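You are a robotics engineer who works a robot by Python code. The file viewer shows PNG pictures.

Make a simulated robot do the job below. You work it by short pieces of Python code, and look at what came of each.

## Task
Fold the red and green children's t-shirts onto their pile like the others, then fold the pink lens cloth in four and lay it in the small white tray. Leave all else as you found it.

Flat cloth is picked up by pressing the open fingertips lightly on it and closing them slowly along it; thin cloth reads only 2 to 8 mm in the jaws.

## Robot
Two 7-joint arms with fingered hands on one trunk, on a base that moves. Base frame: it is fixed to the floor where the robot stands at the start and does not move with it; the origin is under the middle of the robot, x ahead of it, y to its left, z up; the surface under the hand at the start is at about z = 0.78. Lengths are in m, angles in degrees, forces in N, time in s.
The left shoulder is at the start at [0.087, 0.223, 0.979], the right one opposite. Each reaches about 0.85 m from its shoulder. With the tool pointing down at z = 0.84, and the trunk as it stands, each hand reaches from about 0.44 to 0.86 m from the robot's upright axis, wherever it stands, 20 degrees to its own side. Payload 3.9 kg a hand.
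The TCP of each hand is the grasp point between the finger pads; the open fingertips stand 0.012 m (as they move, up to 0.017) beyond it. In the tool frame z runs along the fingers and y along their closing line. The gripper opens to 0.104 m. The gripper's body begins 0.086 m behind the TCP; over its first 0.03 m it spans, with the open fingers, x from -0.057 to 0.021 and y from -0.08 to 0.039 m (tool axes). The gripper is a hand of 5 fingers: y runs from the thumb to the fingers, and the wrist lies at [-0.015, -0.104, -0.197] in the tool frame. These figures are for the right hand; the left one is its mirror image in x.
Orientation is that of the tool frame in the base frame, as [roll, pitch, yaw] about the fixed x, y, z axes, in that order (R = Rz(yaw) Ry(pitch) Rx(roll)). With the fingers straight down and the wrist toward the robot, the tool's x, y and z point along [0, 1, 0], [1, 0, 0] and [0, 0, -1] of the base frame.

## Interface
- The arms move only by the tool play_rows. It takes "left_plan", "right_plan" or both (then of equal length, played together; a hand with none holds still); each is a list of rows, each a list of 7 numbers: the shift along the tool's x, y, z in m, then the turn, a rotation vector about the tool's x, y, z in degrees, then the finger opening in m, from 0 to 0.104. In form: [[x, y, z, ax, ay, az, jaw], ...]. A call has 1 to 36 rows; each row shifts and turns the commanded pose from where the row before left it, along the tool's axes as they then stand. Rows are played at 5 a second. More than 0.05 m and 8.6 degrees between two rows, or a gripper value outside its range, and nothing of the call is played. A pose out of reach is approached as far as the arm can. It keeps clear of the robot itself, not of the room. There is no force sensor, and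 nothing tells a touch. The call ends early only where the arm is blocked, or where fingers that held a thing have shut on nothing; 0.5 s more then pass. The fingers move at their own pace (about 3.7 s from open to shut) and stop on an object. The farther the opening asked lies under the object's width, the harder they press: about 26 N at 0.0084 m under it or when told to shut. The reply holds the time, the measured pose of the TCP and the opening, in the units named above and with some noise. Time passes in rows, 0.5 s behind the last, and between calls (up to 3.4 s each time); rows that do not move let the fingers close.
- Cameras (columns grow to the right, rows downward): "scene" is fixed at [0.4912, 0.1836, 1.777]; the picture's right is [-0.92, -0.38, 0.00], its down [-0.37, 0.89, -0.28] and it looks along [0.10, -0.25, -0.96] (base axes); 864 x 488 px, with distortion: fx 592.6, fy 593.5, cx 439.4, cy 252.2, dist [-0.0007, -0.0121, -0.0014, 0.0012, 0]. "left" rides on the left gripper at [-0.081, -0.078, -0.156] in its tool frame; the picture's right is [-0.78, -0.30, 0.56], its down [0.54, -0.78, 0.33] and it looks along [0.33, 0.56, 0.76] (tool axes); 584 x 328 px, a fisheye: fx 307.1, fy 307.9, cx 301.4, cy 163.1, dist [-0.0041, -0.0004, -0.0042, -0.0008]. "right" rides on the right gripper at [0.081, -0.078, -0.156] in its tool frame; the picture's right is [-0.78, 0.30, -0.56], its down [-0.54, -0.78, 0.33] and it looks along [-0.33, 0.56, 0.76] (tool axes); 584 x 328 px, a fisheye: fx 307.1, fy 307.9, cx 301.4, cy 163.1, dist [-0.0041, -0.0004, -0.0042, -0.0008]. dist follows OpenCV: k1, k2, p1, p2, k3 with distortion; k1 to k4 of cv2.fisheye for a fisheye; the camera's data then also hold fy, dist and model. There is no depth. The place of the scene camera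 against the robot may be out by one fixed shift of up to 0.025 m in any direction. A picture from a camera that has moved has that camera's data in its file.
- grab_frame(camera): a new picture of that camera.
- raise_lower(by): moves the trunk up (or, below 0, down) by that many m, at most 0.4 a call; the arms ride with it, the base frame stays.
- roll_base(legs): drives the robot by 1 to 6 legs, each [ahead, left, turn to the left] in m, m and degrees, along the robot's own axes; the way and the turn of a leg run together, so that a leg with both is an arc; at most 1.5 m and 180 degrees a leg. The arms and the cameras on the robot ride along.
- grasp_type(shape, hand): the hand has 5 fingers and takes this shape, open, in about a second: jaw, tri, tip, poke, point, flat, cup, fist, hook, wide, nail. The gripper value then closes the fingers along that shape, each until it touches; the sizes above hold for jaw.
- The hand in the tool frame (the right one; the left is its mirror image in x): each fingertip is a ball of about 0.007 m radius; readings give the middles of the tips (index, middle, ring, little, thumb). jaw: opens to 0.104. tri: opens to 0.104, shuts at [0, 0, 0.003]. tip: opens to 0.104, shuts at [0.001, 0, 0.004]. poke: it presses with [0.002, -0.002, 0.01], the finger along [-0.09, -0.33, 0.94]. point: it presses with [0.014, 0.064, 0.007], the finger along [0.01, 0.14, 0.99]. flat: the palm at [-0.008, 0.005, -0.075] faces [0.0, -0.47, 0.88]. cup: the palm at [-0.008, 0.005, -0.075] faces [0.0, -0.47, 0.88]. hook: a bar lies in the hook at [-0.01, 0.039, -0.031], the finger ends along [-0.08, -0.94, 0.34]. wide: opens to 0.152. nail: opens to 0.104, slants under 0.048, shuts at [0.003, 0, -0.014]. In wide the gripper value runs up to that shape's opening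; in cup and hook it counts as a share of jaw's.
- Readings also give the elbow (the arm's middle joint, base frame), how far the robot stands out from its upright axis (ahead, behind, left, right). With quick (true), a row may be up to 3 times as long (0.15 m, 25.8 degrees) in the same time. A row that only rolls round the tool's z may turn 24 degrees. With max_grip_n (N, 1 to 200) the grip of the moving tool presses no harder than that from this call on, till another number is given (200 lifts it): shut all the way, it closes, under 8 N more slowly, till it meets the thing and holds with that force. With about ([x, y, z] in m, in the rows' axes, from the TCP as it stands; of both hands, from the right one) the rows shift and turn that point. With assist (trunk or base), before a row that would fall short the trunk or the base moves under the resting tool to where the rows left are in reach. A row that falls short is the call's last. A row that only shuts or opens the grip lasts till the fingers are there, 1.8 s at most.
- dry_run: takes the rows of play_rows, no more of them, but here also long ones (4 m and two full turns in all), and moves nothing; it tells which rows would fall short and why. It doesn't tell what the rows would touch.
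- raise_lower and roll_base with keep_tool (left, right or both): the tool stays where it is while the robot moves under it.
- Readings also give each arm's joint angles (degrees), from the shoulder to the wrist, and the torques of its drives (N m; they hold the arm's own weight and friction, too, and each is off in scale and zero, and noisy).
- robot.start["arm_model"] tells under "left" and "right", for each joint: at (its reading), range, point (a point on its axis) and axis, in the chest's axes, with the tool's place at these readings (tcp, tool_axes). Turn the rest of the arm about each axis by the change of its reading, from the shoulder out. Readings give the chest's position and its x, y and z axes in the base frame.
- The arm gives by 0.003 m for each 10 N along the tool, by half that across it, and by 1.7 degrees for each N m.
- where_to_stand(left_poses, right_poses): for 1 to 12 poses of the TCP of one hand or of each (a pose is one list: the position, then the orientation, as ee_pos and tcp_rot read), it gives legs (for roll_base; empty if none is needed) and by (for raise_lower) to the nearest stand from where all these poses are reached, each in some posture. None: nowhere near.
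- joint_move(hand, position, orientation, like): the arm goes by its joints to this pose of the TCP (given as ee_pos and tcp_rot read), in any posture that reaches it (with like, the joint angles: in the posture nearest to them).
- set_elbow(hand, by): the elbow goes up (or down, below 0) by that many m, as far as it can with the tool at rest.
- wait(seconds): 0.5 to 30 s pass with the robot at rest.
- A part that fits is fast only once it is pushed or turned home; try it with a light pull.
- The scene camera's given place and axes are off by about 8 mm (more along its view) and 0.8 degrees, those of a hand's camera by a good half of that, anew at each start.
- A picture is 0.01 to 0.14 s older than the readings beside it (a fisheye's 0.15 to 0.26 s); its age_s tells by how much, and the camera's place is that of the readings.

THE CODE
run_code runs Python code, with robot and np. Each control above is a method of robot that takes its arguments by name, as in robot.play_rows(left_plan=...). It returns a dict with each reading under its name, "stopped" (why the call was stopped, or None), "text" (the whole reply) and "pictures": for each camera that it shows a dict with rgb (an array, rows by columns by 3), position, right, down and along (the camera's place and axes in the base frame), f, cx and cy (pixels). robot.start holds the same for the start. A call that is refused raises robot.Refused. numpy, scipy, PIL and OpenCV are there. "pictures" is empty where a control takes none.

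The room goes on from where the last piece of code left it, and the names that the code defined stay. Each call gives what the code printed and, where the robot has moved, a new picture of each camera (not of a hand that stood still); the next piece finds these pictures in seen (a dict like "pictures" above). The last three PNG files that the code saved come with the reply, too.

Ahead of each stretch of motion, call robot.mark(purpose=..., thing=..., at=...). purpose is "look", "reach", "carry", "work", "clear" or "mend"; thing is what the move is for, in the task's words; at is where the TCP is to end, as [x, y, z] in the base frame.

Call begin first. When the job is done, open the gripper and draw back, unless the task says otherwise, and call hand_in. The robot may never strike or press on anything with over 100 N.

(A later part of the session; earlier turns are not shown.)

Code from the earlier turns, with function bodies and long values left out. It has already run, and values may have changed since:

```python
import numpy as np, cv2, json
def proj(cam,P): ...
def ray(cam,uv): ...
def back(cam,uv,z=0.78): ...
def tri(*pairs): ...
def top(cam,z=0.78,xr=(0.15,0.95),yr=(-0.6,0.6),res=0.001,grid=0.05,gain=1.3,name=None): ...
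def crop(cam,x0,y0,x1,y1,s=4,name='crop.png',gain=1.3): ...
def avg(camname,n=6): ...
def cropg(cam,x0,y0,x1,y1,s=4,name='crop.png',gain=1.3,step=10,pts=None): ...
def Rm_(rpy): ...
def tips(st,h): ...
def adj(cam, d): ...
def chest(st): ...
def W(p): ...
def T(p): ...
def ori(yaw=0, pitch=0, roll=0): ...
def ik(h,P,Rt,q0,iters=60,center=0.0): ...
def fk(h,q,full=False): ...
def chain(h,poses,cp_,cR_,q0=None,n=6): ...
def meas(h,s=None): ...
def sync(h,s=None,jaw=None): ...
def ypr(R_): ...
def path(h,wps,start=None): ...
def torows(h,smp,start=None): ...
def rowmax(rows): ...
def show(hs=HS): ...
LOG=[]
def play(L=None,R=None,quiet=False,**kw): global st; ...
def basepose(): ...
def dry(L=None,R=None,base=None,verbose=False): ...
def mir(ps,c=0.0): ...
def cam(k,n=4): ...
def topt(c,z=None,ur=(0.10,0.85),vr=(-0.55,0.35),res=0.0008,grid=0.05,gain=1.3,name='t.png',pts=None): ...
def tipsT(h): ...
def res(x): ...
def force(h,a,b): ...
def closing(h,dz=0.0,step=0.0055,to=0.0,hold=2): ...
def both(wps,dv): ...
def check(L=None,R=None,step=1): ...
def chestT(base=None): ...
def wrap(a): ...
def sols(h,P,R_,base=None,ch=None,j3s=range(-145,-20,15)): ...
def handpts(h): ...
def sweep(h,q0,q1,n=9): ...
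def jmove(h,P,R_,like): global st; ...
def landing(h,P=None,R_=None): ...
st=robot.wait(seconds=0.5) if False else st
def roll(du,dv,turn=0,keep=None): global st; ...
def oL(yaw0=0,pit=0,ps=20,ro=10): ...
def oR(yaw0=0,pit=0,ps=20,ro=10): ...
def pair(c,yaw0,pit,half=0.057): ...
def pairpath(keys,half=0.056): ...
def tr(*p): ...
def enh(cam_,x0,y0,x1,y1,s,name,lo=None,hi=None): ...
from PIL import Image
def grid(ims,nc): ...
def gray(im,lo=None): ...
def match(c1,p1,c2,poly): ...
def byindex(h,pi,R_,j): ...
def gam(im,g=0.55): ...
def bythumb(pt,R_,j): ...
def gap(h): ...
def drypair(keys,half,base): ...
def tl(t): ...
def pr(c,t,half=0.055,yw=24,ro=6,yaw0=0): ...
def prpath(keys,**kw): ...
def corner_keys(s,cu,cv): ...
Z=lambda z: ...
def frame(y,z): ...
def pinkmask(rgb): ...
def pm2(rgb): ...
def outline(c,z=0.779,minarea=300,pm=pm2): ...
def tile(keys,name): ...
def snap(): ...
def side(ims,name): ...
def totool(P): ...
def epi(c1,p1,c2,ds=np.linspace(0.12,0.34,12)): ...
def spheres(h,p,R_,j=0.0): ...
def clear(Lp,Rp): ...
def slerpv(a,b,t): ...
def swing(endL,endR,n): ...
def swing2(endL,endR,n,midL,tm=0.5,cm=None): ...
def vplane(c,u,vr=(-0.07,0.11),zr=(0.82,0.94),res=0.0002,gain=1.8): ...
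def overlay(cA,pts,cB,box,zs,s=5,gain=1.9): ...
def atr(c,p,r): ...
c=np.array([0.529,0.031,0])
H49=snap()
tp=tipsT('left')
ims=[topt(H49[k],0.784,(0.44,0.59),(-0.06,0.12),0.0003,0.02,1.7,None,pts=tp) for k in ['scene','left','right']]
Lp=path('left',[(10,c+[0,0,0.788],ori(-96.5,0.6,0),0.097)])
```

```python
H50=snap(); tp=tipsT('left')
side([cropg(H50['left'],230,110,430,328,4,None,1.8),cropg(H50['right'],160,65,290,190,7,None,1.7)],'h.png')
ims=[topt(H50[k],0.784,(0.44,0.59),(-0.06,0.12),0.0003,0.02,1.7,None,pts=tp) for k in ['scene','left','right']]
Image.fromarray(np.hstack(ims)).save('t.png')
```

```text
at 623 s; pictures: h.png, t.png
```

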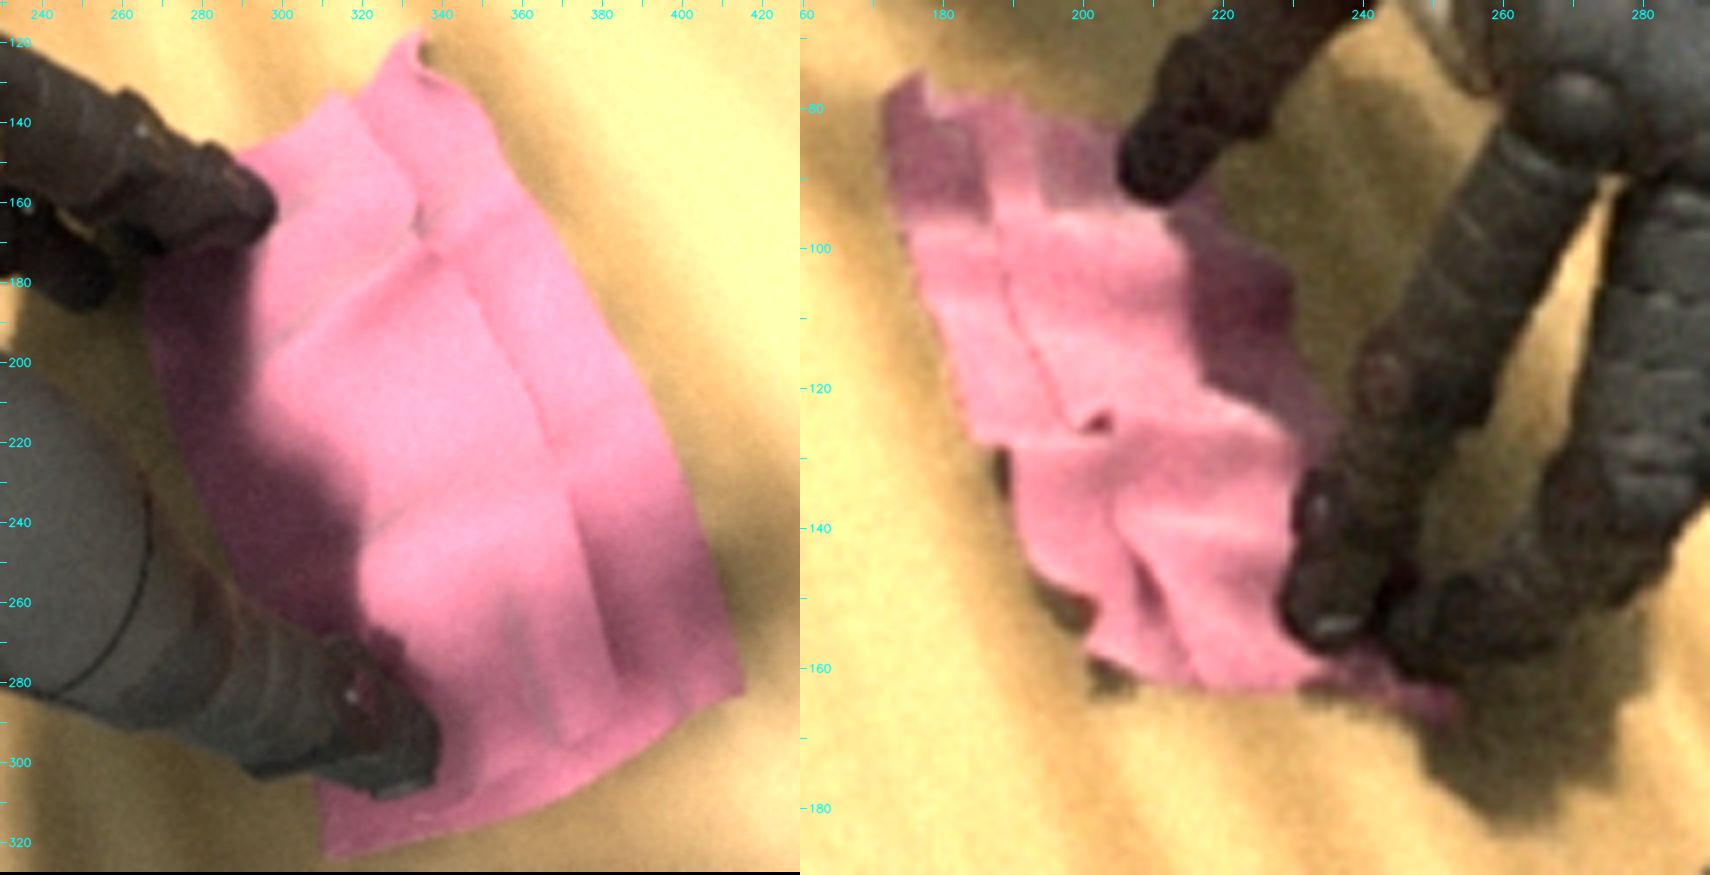

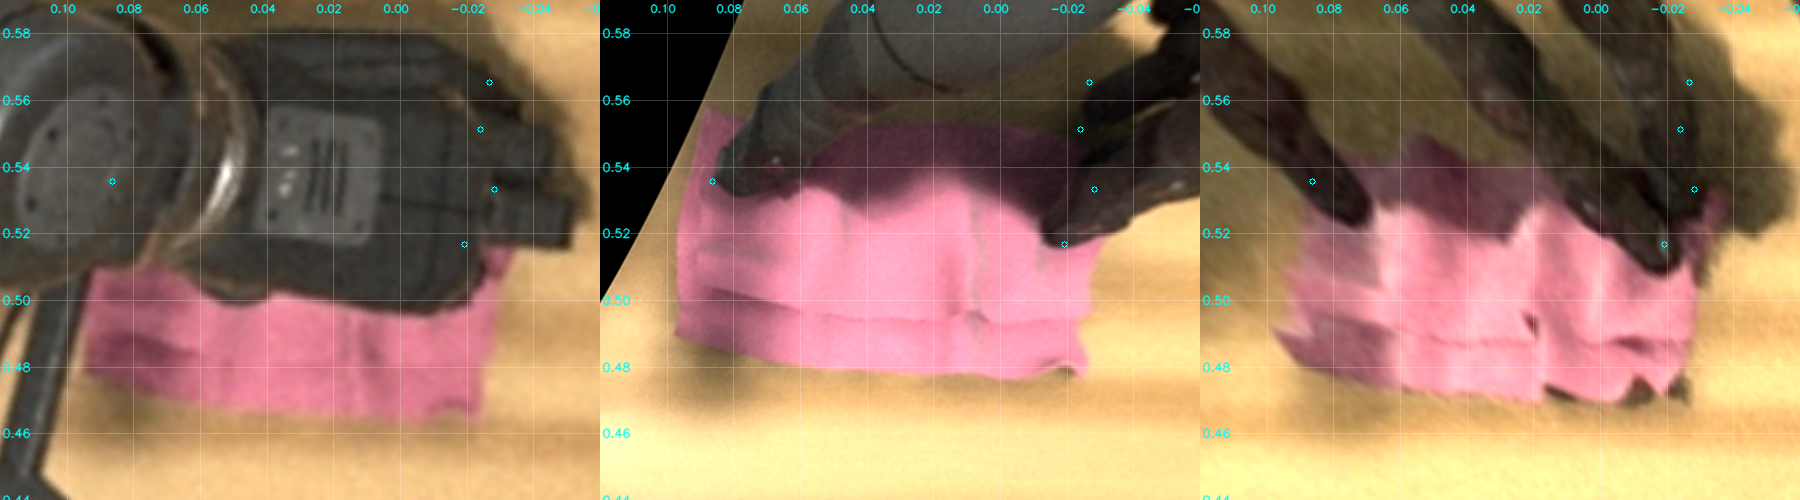

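```python
c1=c.copy(); c=np.array([0.5185,0.0305,0])
robot.mark(purpose='work',thing='pink lens cloth',at=W(c+[0,0,0.788]).tolist())
Lp=path('left',[(3,c1+[0,0,0.806],ori(-96,0.6,0),0.094),(9,c+[0,0,0.808],ori(-95,0.8,0),0.052),(4,c+[0,0,0.7877],ori(-95,0.8,0),0.051),(1,None,None,None),(7,c+[0,0,0.7877],ori(-95,1.4,0),0.028)])
if check(Lp): play(Lp,max_grip_n=12); print(np.round(tipsT('left'),4))
```

```text
dry: every row is in reach
left pos [0.5177 0.0273 0.7926] ypr [-94.9   1.6  -0.1] err mm [-0.8 -3.2  4.9] open 0.0265 q [ 73  32 -99  71 120 -47 -70] elbow [0.34 0.33 1.11]
t 628.0 stopped None chest [-0.0017, -0.0283, 1.2014]
[[ 5.102e-01  7.300e-03  7.894e-01]
 [ 5.271e-01  5.400e-03  7.897e-01]
 [ 5.426e-01  3.200e-03  7.922e-01]
 [ 5.584e-01 -2.000e-04  8.049e-01]
 [ 5.192e-01  4.600e-02  7.892e-01]]
at 628 s; pictures: scene, left
```

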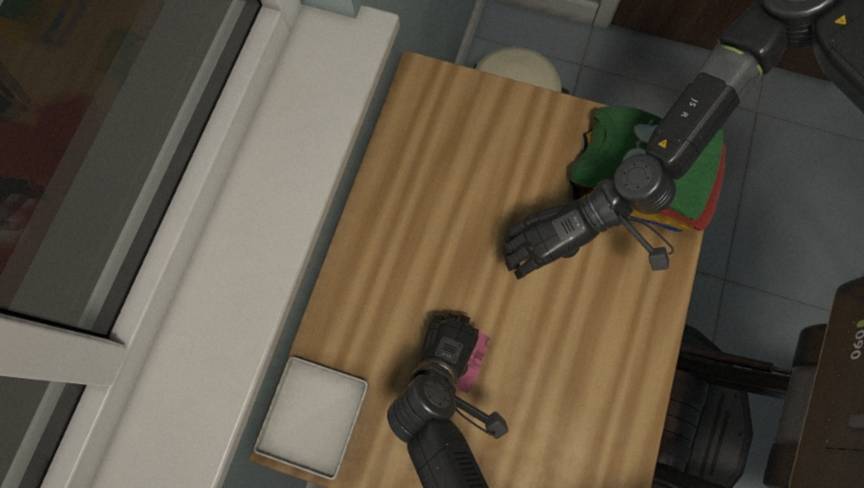

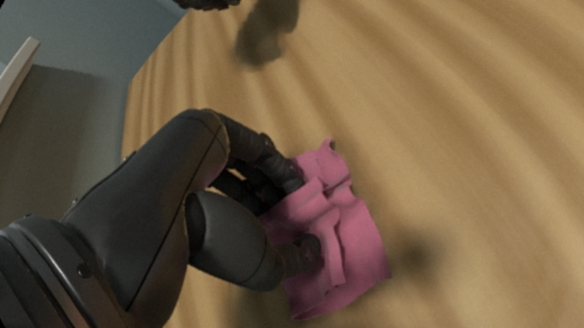

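```python
H51=snap(); tp=tipsT('left')
side([cropg(H51['left'],230,120,410,328,4,None,1.8),cropg(H51['right'],170,70,290,190,7,None,1.7)],'h.png')
ims=[topt(H51[k],0.784,(0.44,0.59),(-0.06,0.12),0.0003,0.02,1.7,None,pts=tp) for k in ['scene','left','right']]
Image.fromarray(np.hstack(ims)).save('t.png')
```

```text
at 628 s; pictures: h.png, t.png
```

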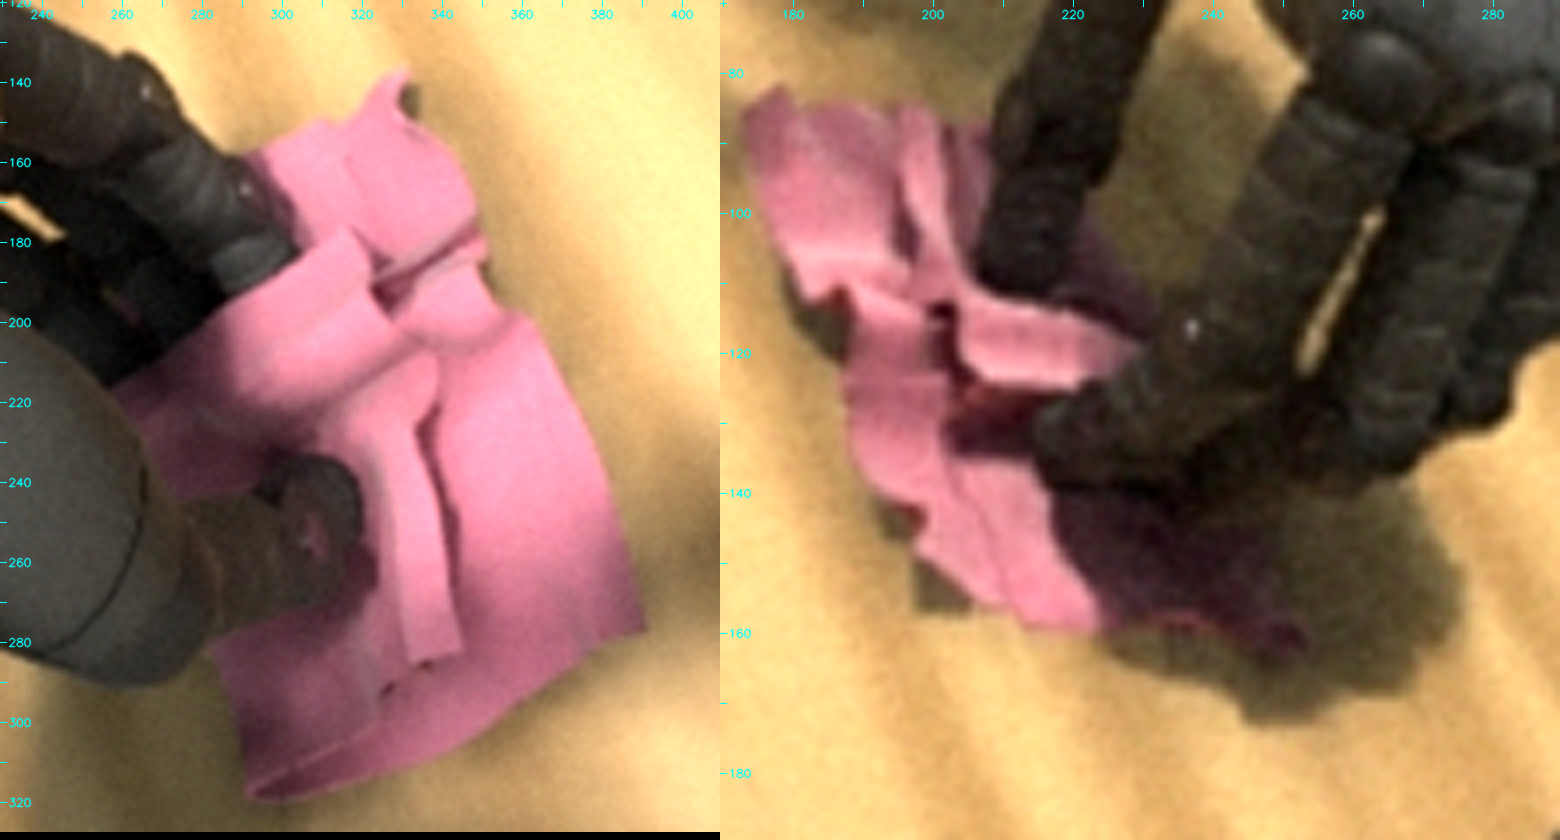

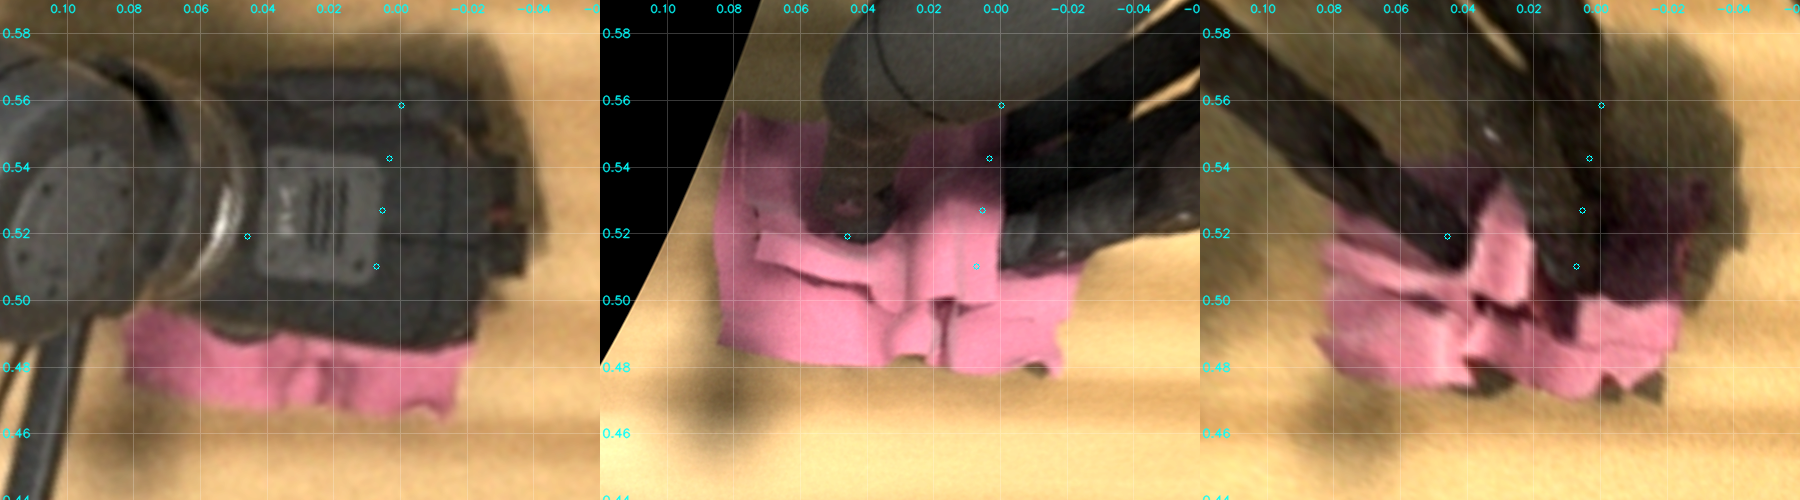

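```python
Lp=path('left',[(6,c+[0,0,0.7885],ori(-95,2.5,0),0.0),(2,None,None,None)])
play(Lp,max_grip_n=12); print(gap('left')[0])
if st['left_opening']>0.005:
    robot.mark(purpose='work',thing='pink lens cloth',at=W([0.525,0.04,0.862]).tolist())
    Lp=path('left',[(4,c+[0,0,0.808],ori(-94,3,0),0.0),(7,(0.525,0.04,0.862),ori(-80,5,0),0.0)])
    play(Lp); print(gap('left')[0])
```

```text
left pos [0.5182 0.0283 0.791 ] ypr [-95.    2.9   0. ] err mm [-0.3 -2.2  2.5] open 0.0119 q [ 72  33 -98  71 121 -47 -72] elbow [0.34 0.33 1.1 ]
t 630.1 stopped None chest [-0.001, -0.028, 1.2014]
[0.0147 0.0212]
left pos [0.5239 0.0396 0.8615] ypr [-80.1   5.3  -0.1] err mm [-1.1 -0.4 -0.5] open 0.0088 q [  81   42 -102   86  116  -37  -49] elbow [0.32 0.37 1.15]
t 632.9 stopped None chest [-0.0007, -0.0274, 1.2009]
[0.0155 0.0193]
at 633 s; pictures: scene, left
```

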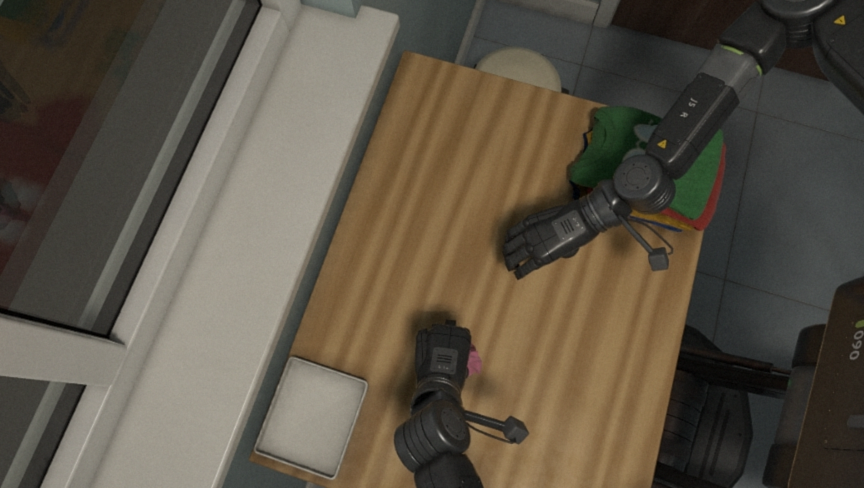

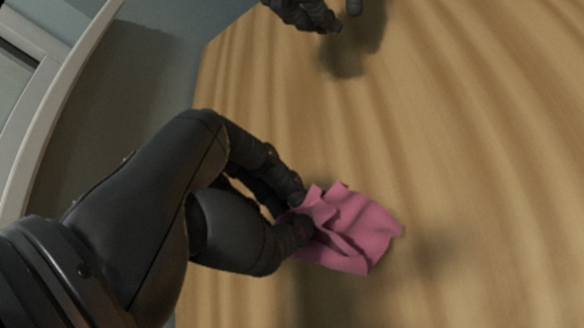

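```python
H52=snap(); tp=tipsT('left')
side([cropg(H52['left'],240,140,420,320,5,None,1.9),cropg(H52['right'],200,35,320,155,7,None,1.9)],'h.png')
```

```text
at 633 s; pictures: h.png
```

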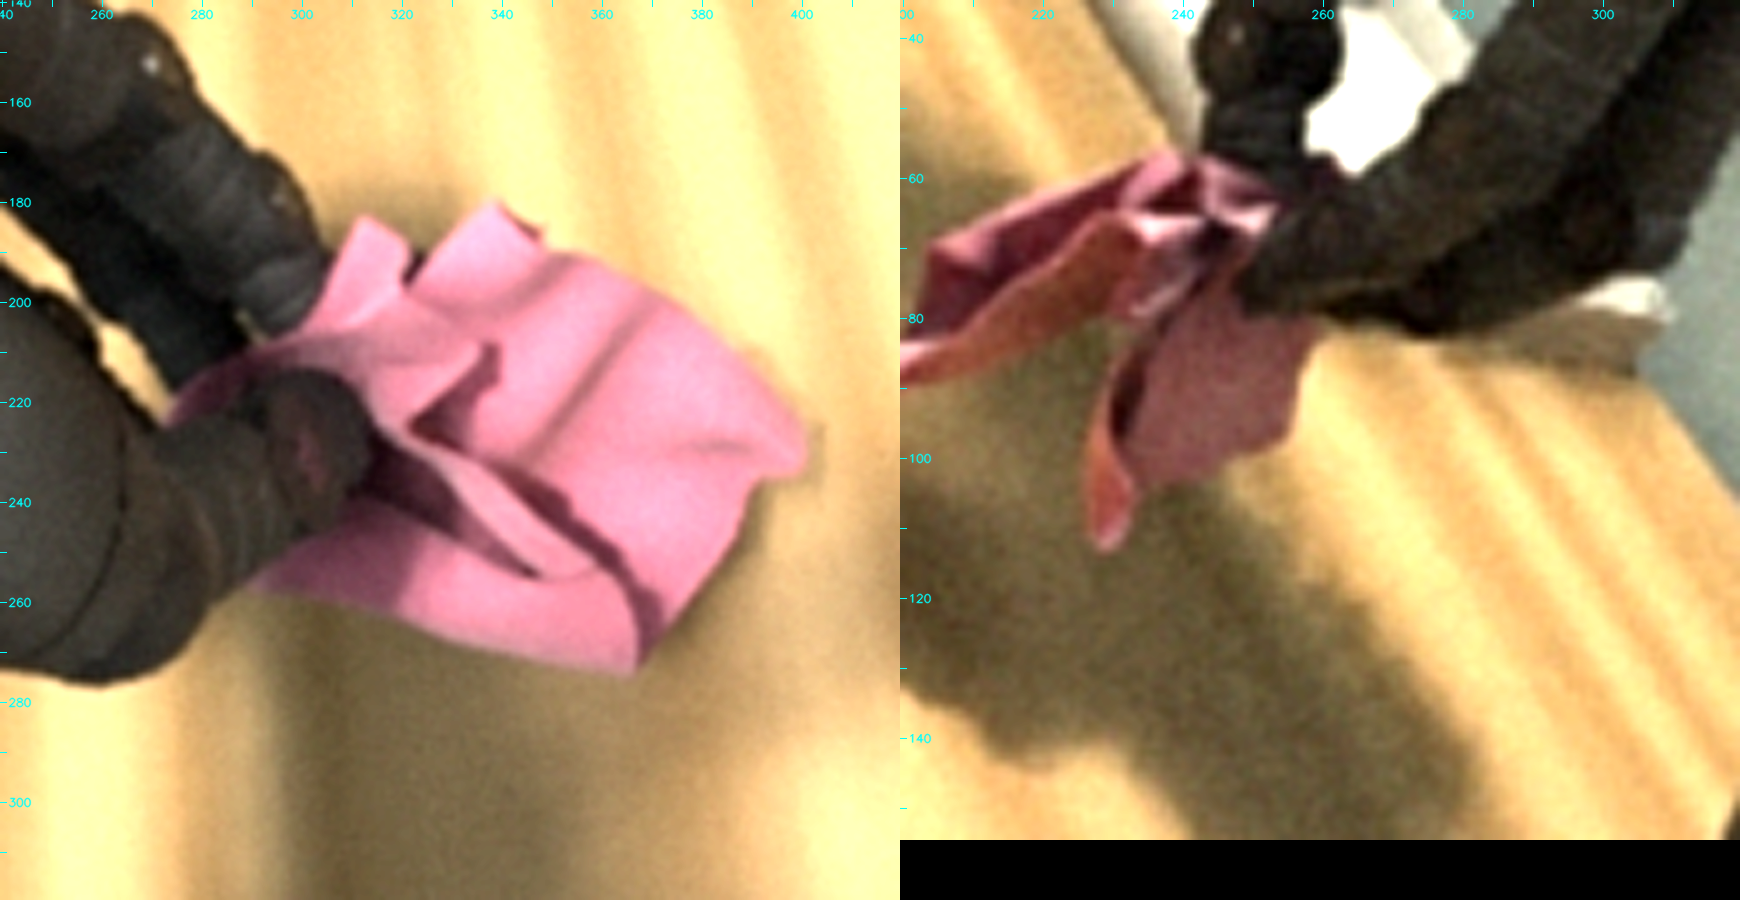

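```python
L_,R_=H52['left'],H52['right']
side([cropg(L_,250,160,420,300,5,None,1.7),cropg(R_,180,45,280,125,9,None,2.0)],'h.png')
cropg(H52['scene'],440,325,510,395,9,'c.png',1.4)
```

```text
at 633 s; pictures: h.png, c.png
```

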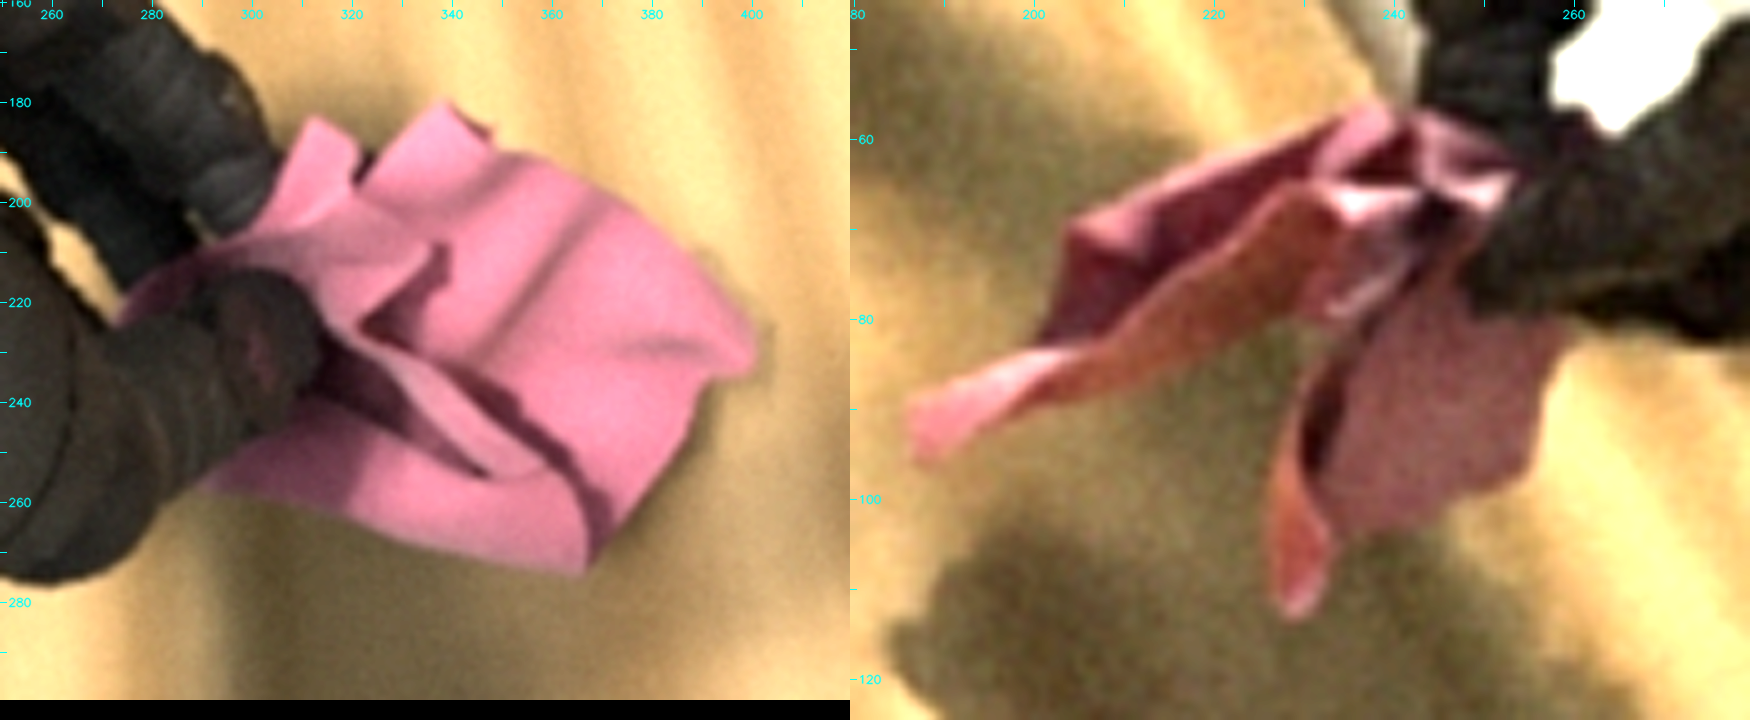

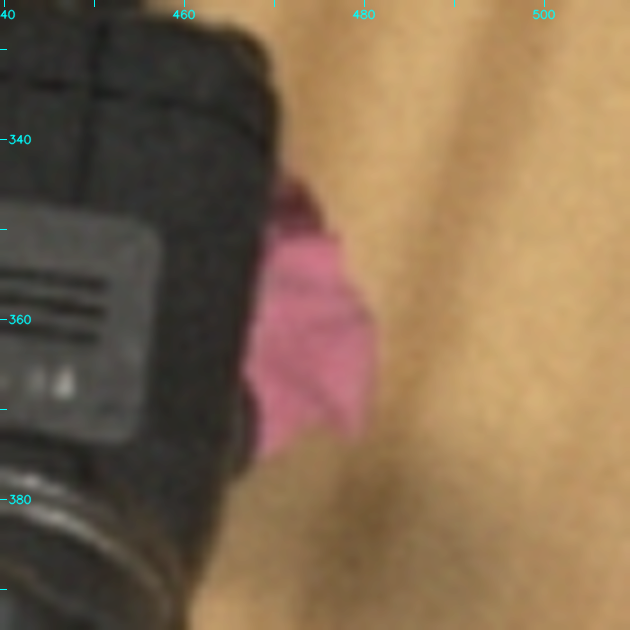

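```python
p,Rr=meas('left')
for nm,a,b in [('C',(399,230),(188,93)),('tubeL',(367,274),(204,69)),('tubeL2',(367,274),(201,82)),('B',(352,254),(204,69)),('ridge in',(339,181),(236,68)),('ridge out',(313,184),(252,65))]:
    P=np.ravel(tr((L_,a),(R_,b))); print(nm,np.round(P,4),np.round(Rr.T@(P-p),3))
for nm,px in [('D',(229,112)),('A',(233,104)),('tubeR',(255,97))]:
    print(nm,[np.round(Rr.T@(atr(R_,px,r)-p),3) for r in (0.31,0.32,0.33,0.34,0.35,0.36,0.37)])
```

```text
[0.4797 0.048  0.8026] [[2.7, 0.5], [2.0, 0.1]]
C [0.4797 0.048  0.8026] [-0.042 -0.021  0.057]
[0.5053 0.0749 0.8151] [[3.1, 0.7], [2.0, 0.1]]
tubeL [0.5053 0.0749 0.8151] [-0.012 -0.042  0.043]
[0.5108 0.0719 0.7987] [[4.4, 1.0], [2.9, 0.1]]
tubeL2 [0.5108 0.0719 0.7987] [-0.007 -0.04   0.059]
[0.5027 0.064  0.8249] [[12.8, 2.5], [8.1, -0.2]]
B [0.5027 0.064  0.8249] [-0.017 -0.031  0.034]
[0.4932 0.0252 0.8597] [[3.5, 0.9], [2.4, -0.2]]
ridge in [0.4932 0.0252 0.8597] [-0.033  0.009  0.003]
[0.5074 0.0242 0.8671] [[3.3, 1.0], [2.2, -0.3]]
ridge out [0.5074 0.0242 0.8671] [-0.019  0.013 -0.004]
D [array([-0.022,  0.019,  0.05 ]), array([-0.015,  0.015,  0.055]), array([-0.008,  0.01 ,  0.06 ]), array([-0.   ,  0.006,  0.065]), array([0.007, 0.002, 0.07 ]), array([ 0.014, -0.003,  0.075]), array([ 0.022, -0.007,  0.08 ])]
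A [array([-0.019,  0.016,  0.042]), array([-0.012,  0.012,  0.047]), array([-0.004,  0.007,  0.052]), array([0.003, 0.003, 0.057]), array([ 0.011, -0.002,  0.062]), array([ 0.018, -0.006,  0.066]), array([ 0.026, -0.011,  0.071])]
tubeR [array([-0.005,  0.025,  0.026]), array([0.003, 0.021, 0.031]), array([0.011, 0.017, 0.035]), array([0.019, 0.013, 0.04 ]), array([0.027, 0.008, 0.044]), array([0.035, 0.004, 0.048]), array([ 0.043, -0.   ,  0.053])]
at 633 s; pictures: none, as the robot has not moved
```

```python
ps=[]
for l in LOG:
    q=l.get('robot x, y, heading')
    if q is not None:
        b=T(np.array([q[0],q[1],0])); k=(round(b[0],2),round(b[1],2),round(q[2]-5))
        if not ps or ps[-1]!=k: ps.append(k)
print(ps)
print([ (k,st[k]) for k in st if 'stand' in k or 'out' in k or 'chest' in k])
for yw in (45,30,20):
    d=np.array([np.cos(np.radians(yw)),np.sin(np.radians(yw)),0]); cT=np.array([0.722,0.202,0])
    P=[((0.55,0.05,0.95),ori(50,30,0)),(cT-0.03*d+[0,0,0.92],ori(yw,25,0)),(cT+0.04*d+[0,0,0.85],ori(yw,25,0)),(cT-0.03*d+[0,0,0.803],ori(yw,38,0))]
    print(yw); dry(R=P)
```

```text
[(np.float64(-0.08), np.float64(0.01), -5), (np.float64(0.02), np.float64(0.01), -5), (np.float64(0.02), np.float64(-0.05), -5), (np.float64(-0.07), np.float64(-0.16), -5), (np.float64(0.02), np.float64(-0.11), -5), (np.float64(-0.21), np.float64(-0.03), -5), (np.float64(0.02), np.float64(-0.03), -5), (np.float64(-0.08), np.float64(-0.03), -5), (np.float64(-0.08), np.float64(-0.16), -5), (np.float64(0.02), np.float64(-0.03), -5)]
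[("left joints allow a turn about the tool's z of", [130.0, -10.0]), ('stands out', [0.56, 0.36, 0.5, 0.52]), ('chest position', [-0.0007, -0.0274, 1.2009]), ('chest axes', [[0.9997, 0.0011, -0.0238], [-0.0011, 1.0, -0.0001], [0.0238, 0.0001, 0.9997]])]
45
None | right hand would fall short: row 2, 3, 4 (row 2: joint 2, 3 at its end (1 is at the shoulder); short by 0.039 m and 1.0 degrees; the last pose is in reach with the trunk moved by -0.2 m; with assist the robot looks for a place fro
30
None | right hand would fall short: row 2, 3, 4 (row 2: joint 2 at its end (1 is at the shoulder); short by 0.028 m and 3.0 degrees; the last pose is in reach with the trunk moved by -0.2 m; with assist the robot looks for a place from w
20
None | right hand would fall short: row 2, 3, 4 (row 2: the arm would meet the other arm; short by 0.058 m and 8.0 degrees; the last pose is in reach with the trunk moved by -0.2 m; with assist the robot looks for a place from which the
at 633 s; pictures: scene
```

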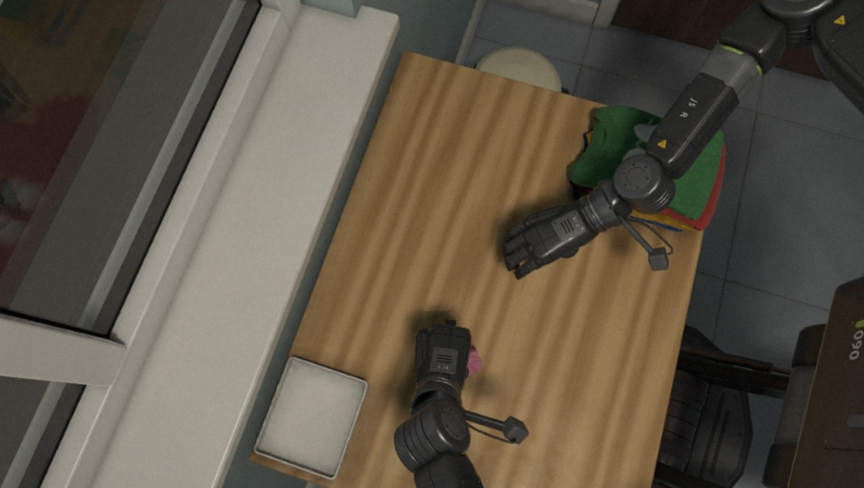

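```python
robot.mark(purpose='carry',thing='pink lens cloth',at=W([0.652,0.205,0.868]).tolist())
Lp=path('left',[(7,(0.57,0.10,0.878),ori(-48,5,0),0.0),(10,(0.652,0.205,0.868),ori(-2,4,0),0.0)])
if check(Lp): play(Lp); print(gap('left')[0])
```

```text
dry: every row is in reach
left pos [0.6511 0.2043 0.8672] ypr [-1.9  3.9 -0.3] err mm [-0.9 -0.7 -0.8] open 0.0088 q [  90   46 -114   83   51  -39   67] elbow [0.31 0.39 1.19]
t 636.9 stopped None chest [-0.0003, -0.0271, 1.2003]
[0.0151 0.0194]
at 637 s; pictures: scene, left
```

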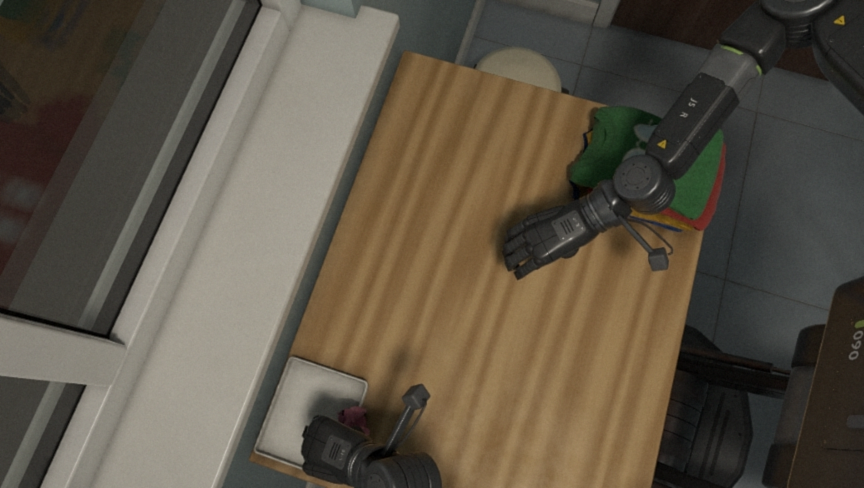

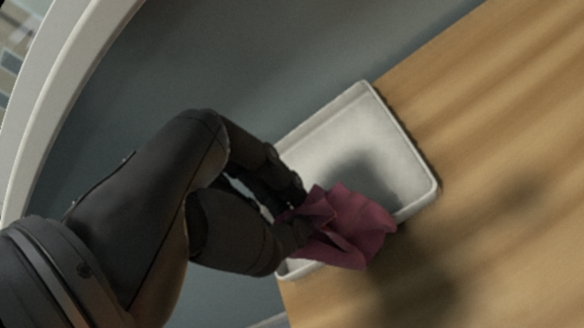

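```python
H53=snap()
side([cropg(H53['left'],250,90,480,328,4,None,1.6),cropg(H53['right'],230,0,340,100,8,None,1.6)],'h.png')
ims=[topt(H53[k],0.797,(0.58,0.82),(0.08,0.32),0.0004,0.02,1.3,None,pts=tipsT('left')) for k in ['scene','left','right']]
Image.fromarray(np.hstack(ims)).save('t.png')
```

```text
at 637 s; pictures: h.png, t.png
```

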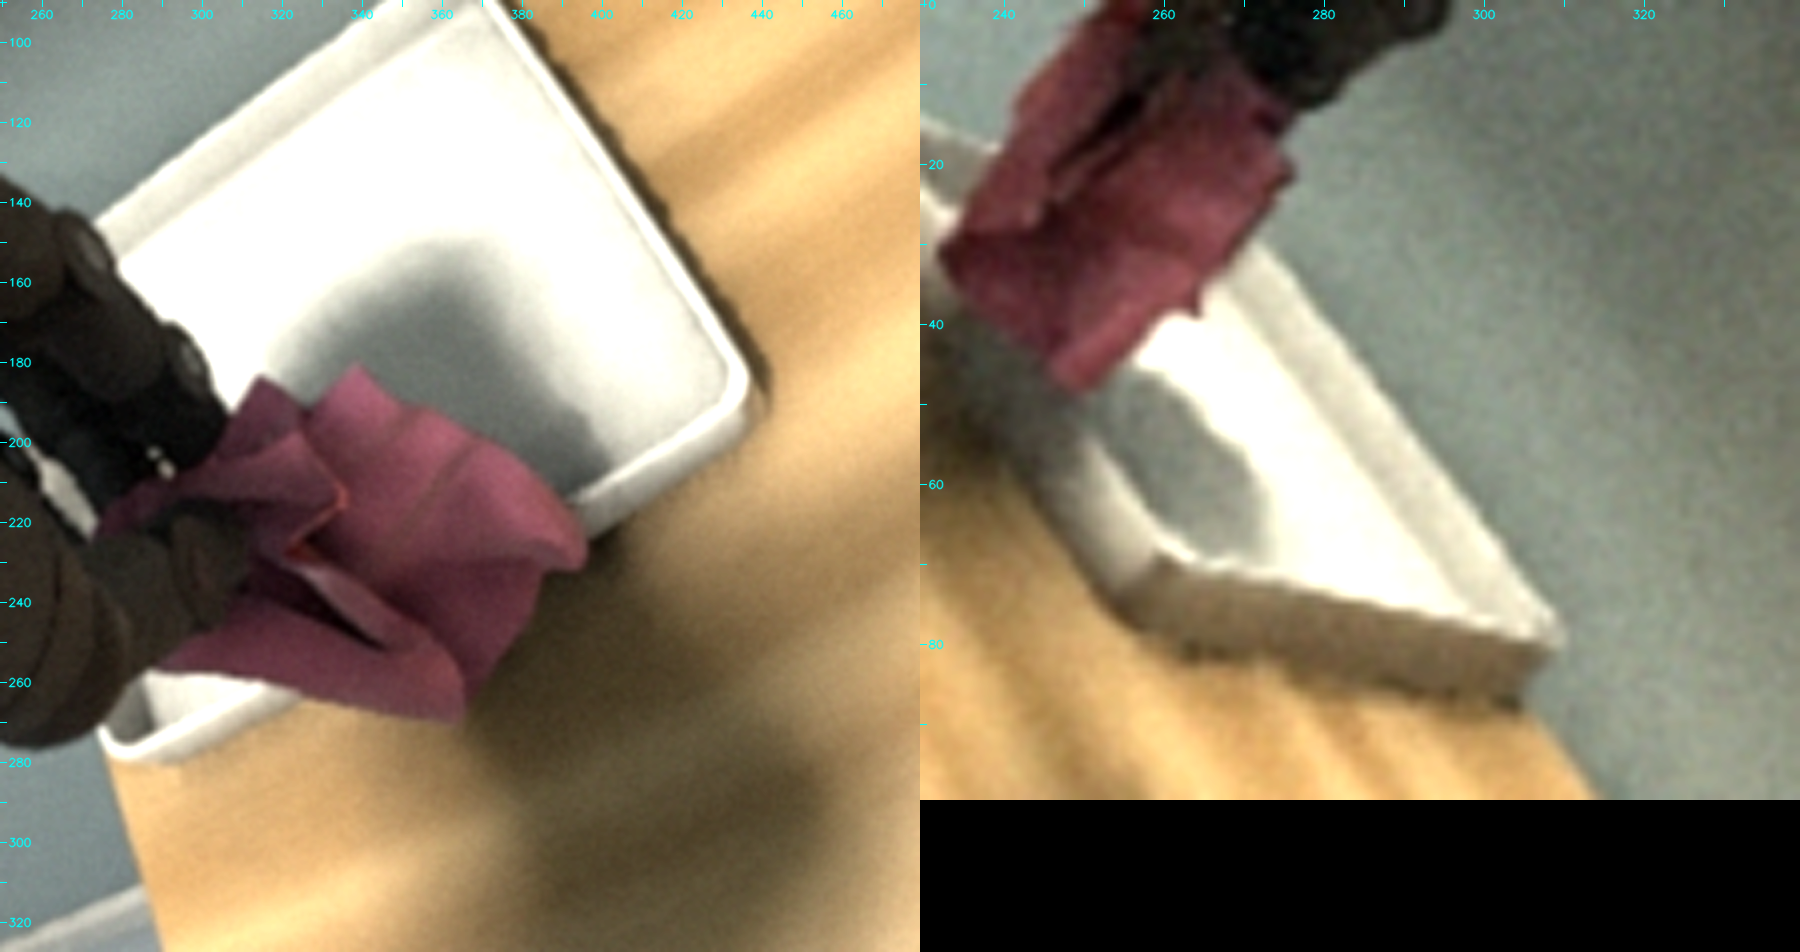

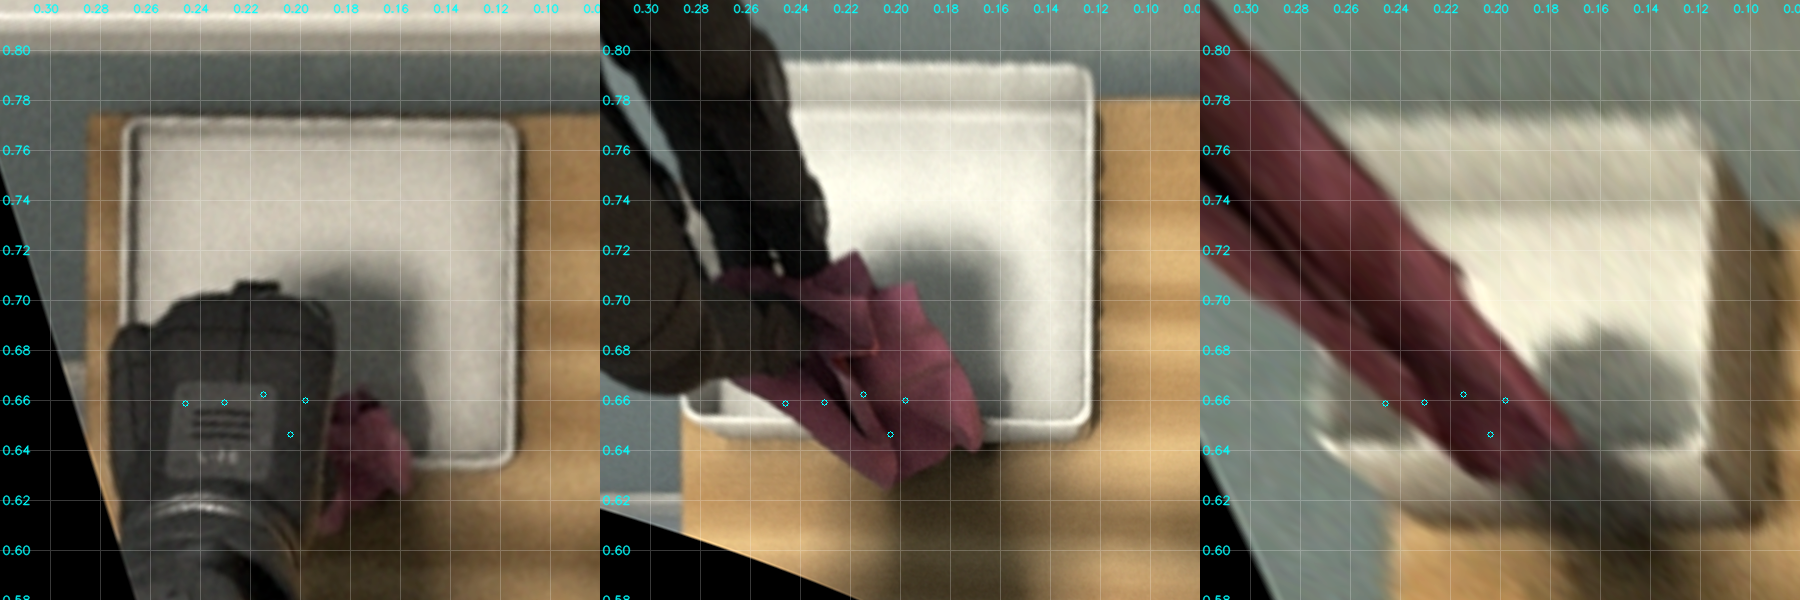

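```python
import inspect
P=snap()
print(P.keys())
from PIL import Image
Image.fromarray(P['left']['rgb']).resize((1168,656),Image.LANCZOS).save('l.png')
Image.fromarray(P['scene']['rgb']).save('s.png')
Image.fromarray(P['right']['rgb']).resize((1168,656),Image.LANCZOS).save('r.png')
show()
```

```text
dict_keys(['scene', 'left', 'right'])
left pos [0.6511 0.2043 0.8672] ypr [-1.9  3.9 -0.3] err mm [-0.9 -0.7 -0.8] open 0.0088 q [  90   46 -114   83   51  -39   67] elbow [0.31 0.39 1.19]
right pos [ 0.4503 -0.1243  0.8656] ypr [41.9 20.1 -0.3] err mm [0.3 0.7 0.6] open 0.0197 q [  77   47 -110  116    6  -27   74] elbow [ 0.22 -0.5   1.14]
t 636.9 stopped None chest [-0.0003, -0.0271, 1.2003]
at 637 s; pictures: l.png, s.png, r.png
```

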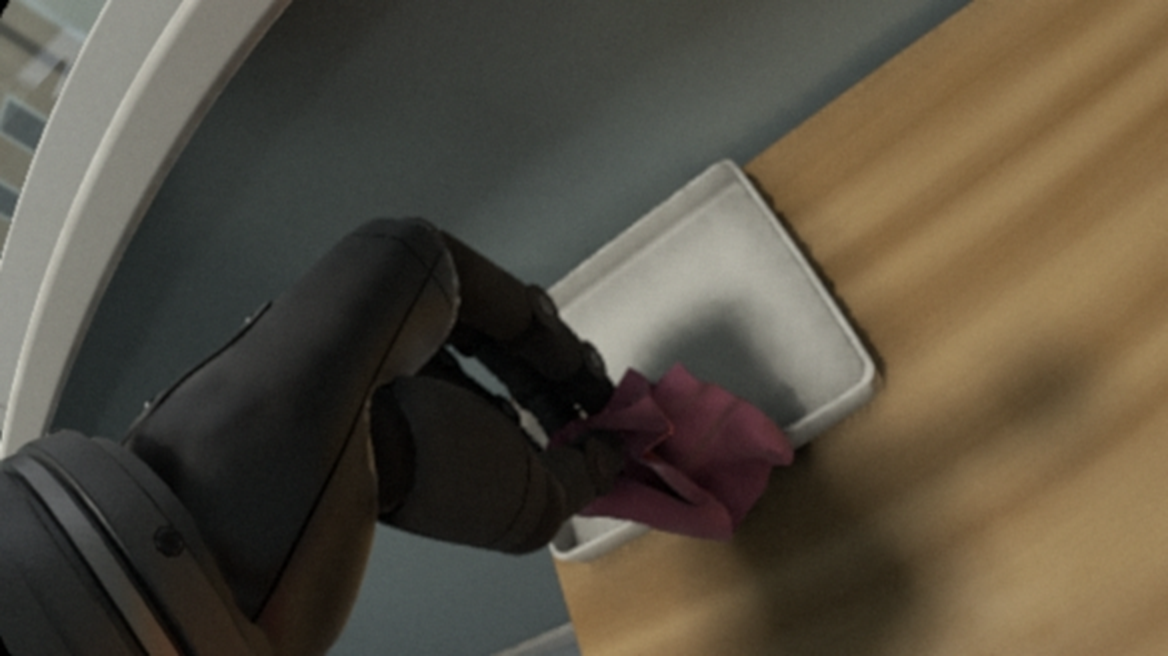

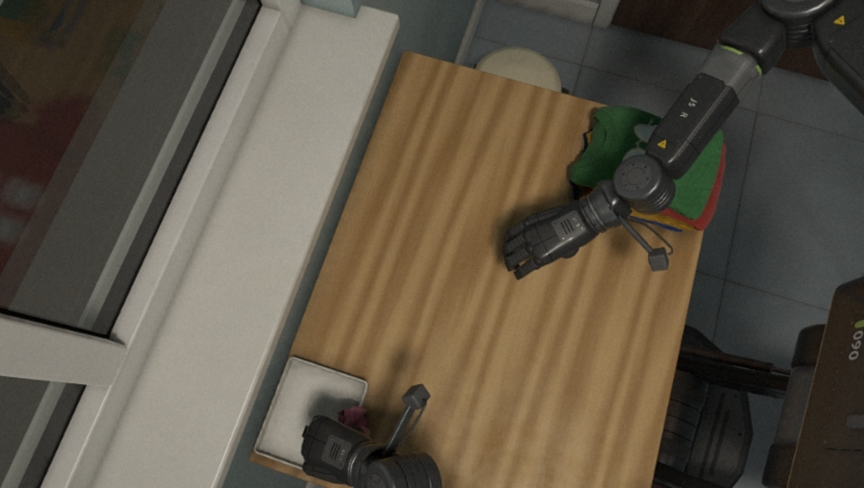

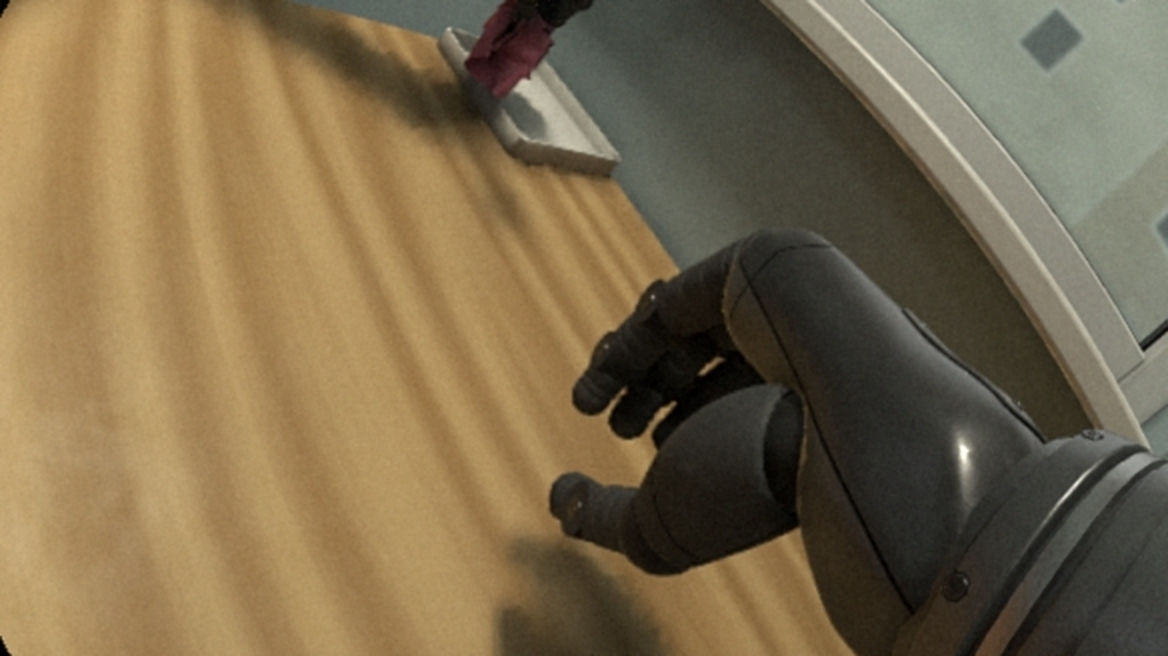

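```python
robot.mark(purpose='carry',thing='pink lens cloth into the small white tray',at=W([0.703,0.205,0.792]).tolist())
L=path('left',[(6,[0.653,0.205,0.838],ori(-2,6,0),None)])
play(L,max_grip_n=12)
H54=snap()
a=cropg(H54['left'],250,130,450,310,s=4,name=None,gain=1.6)
b=cropg(H54['right'],200,0,320,100,s=7,name=None,gain=1.8)
side([a,b],'v.png')
```

```text
left pos [0.6518 0.2044 0.837 ] ypr [-2.   5.6  0. ] err mm [-1.2 -0.6 -1. ] open 0.0088 q [  85   44 -114   81   43  -36   73] elbow [0.32 0.39 1.17]
t 638.7 stopped None chest [-0.0006, -0.0272, 1.2015]
at 639 s; pictures: scene, left, v.png
```

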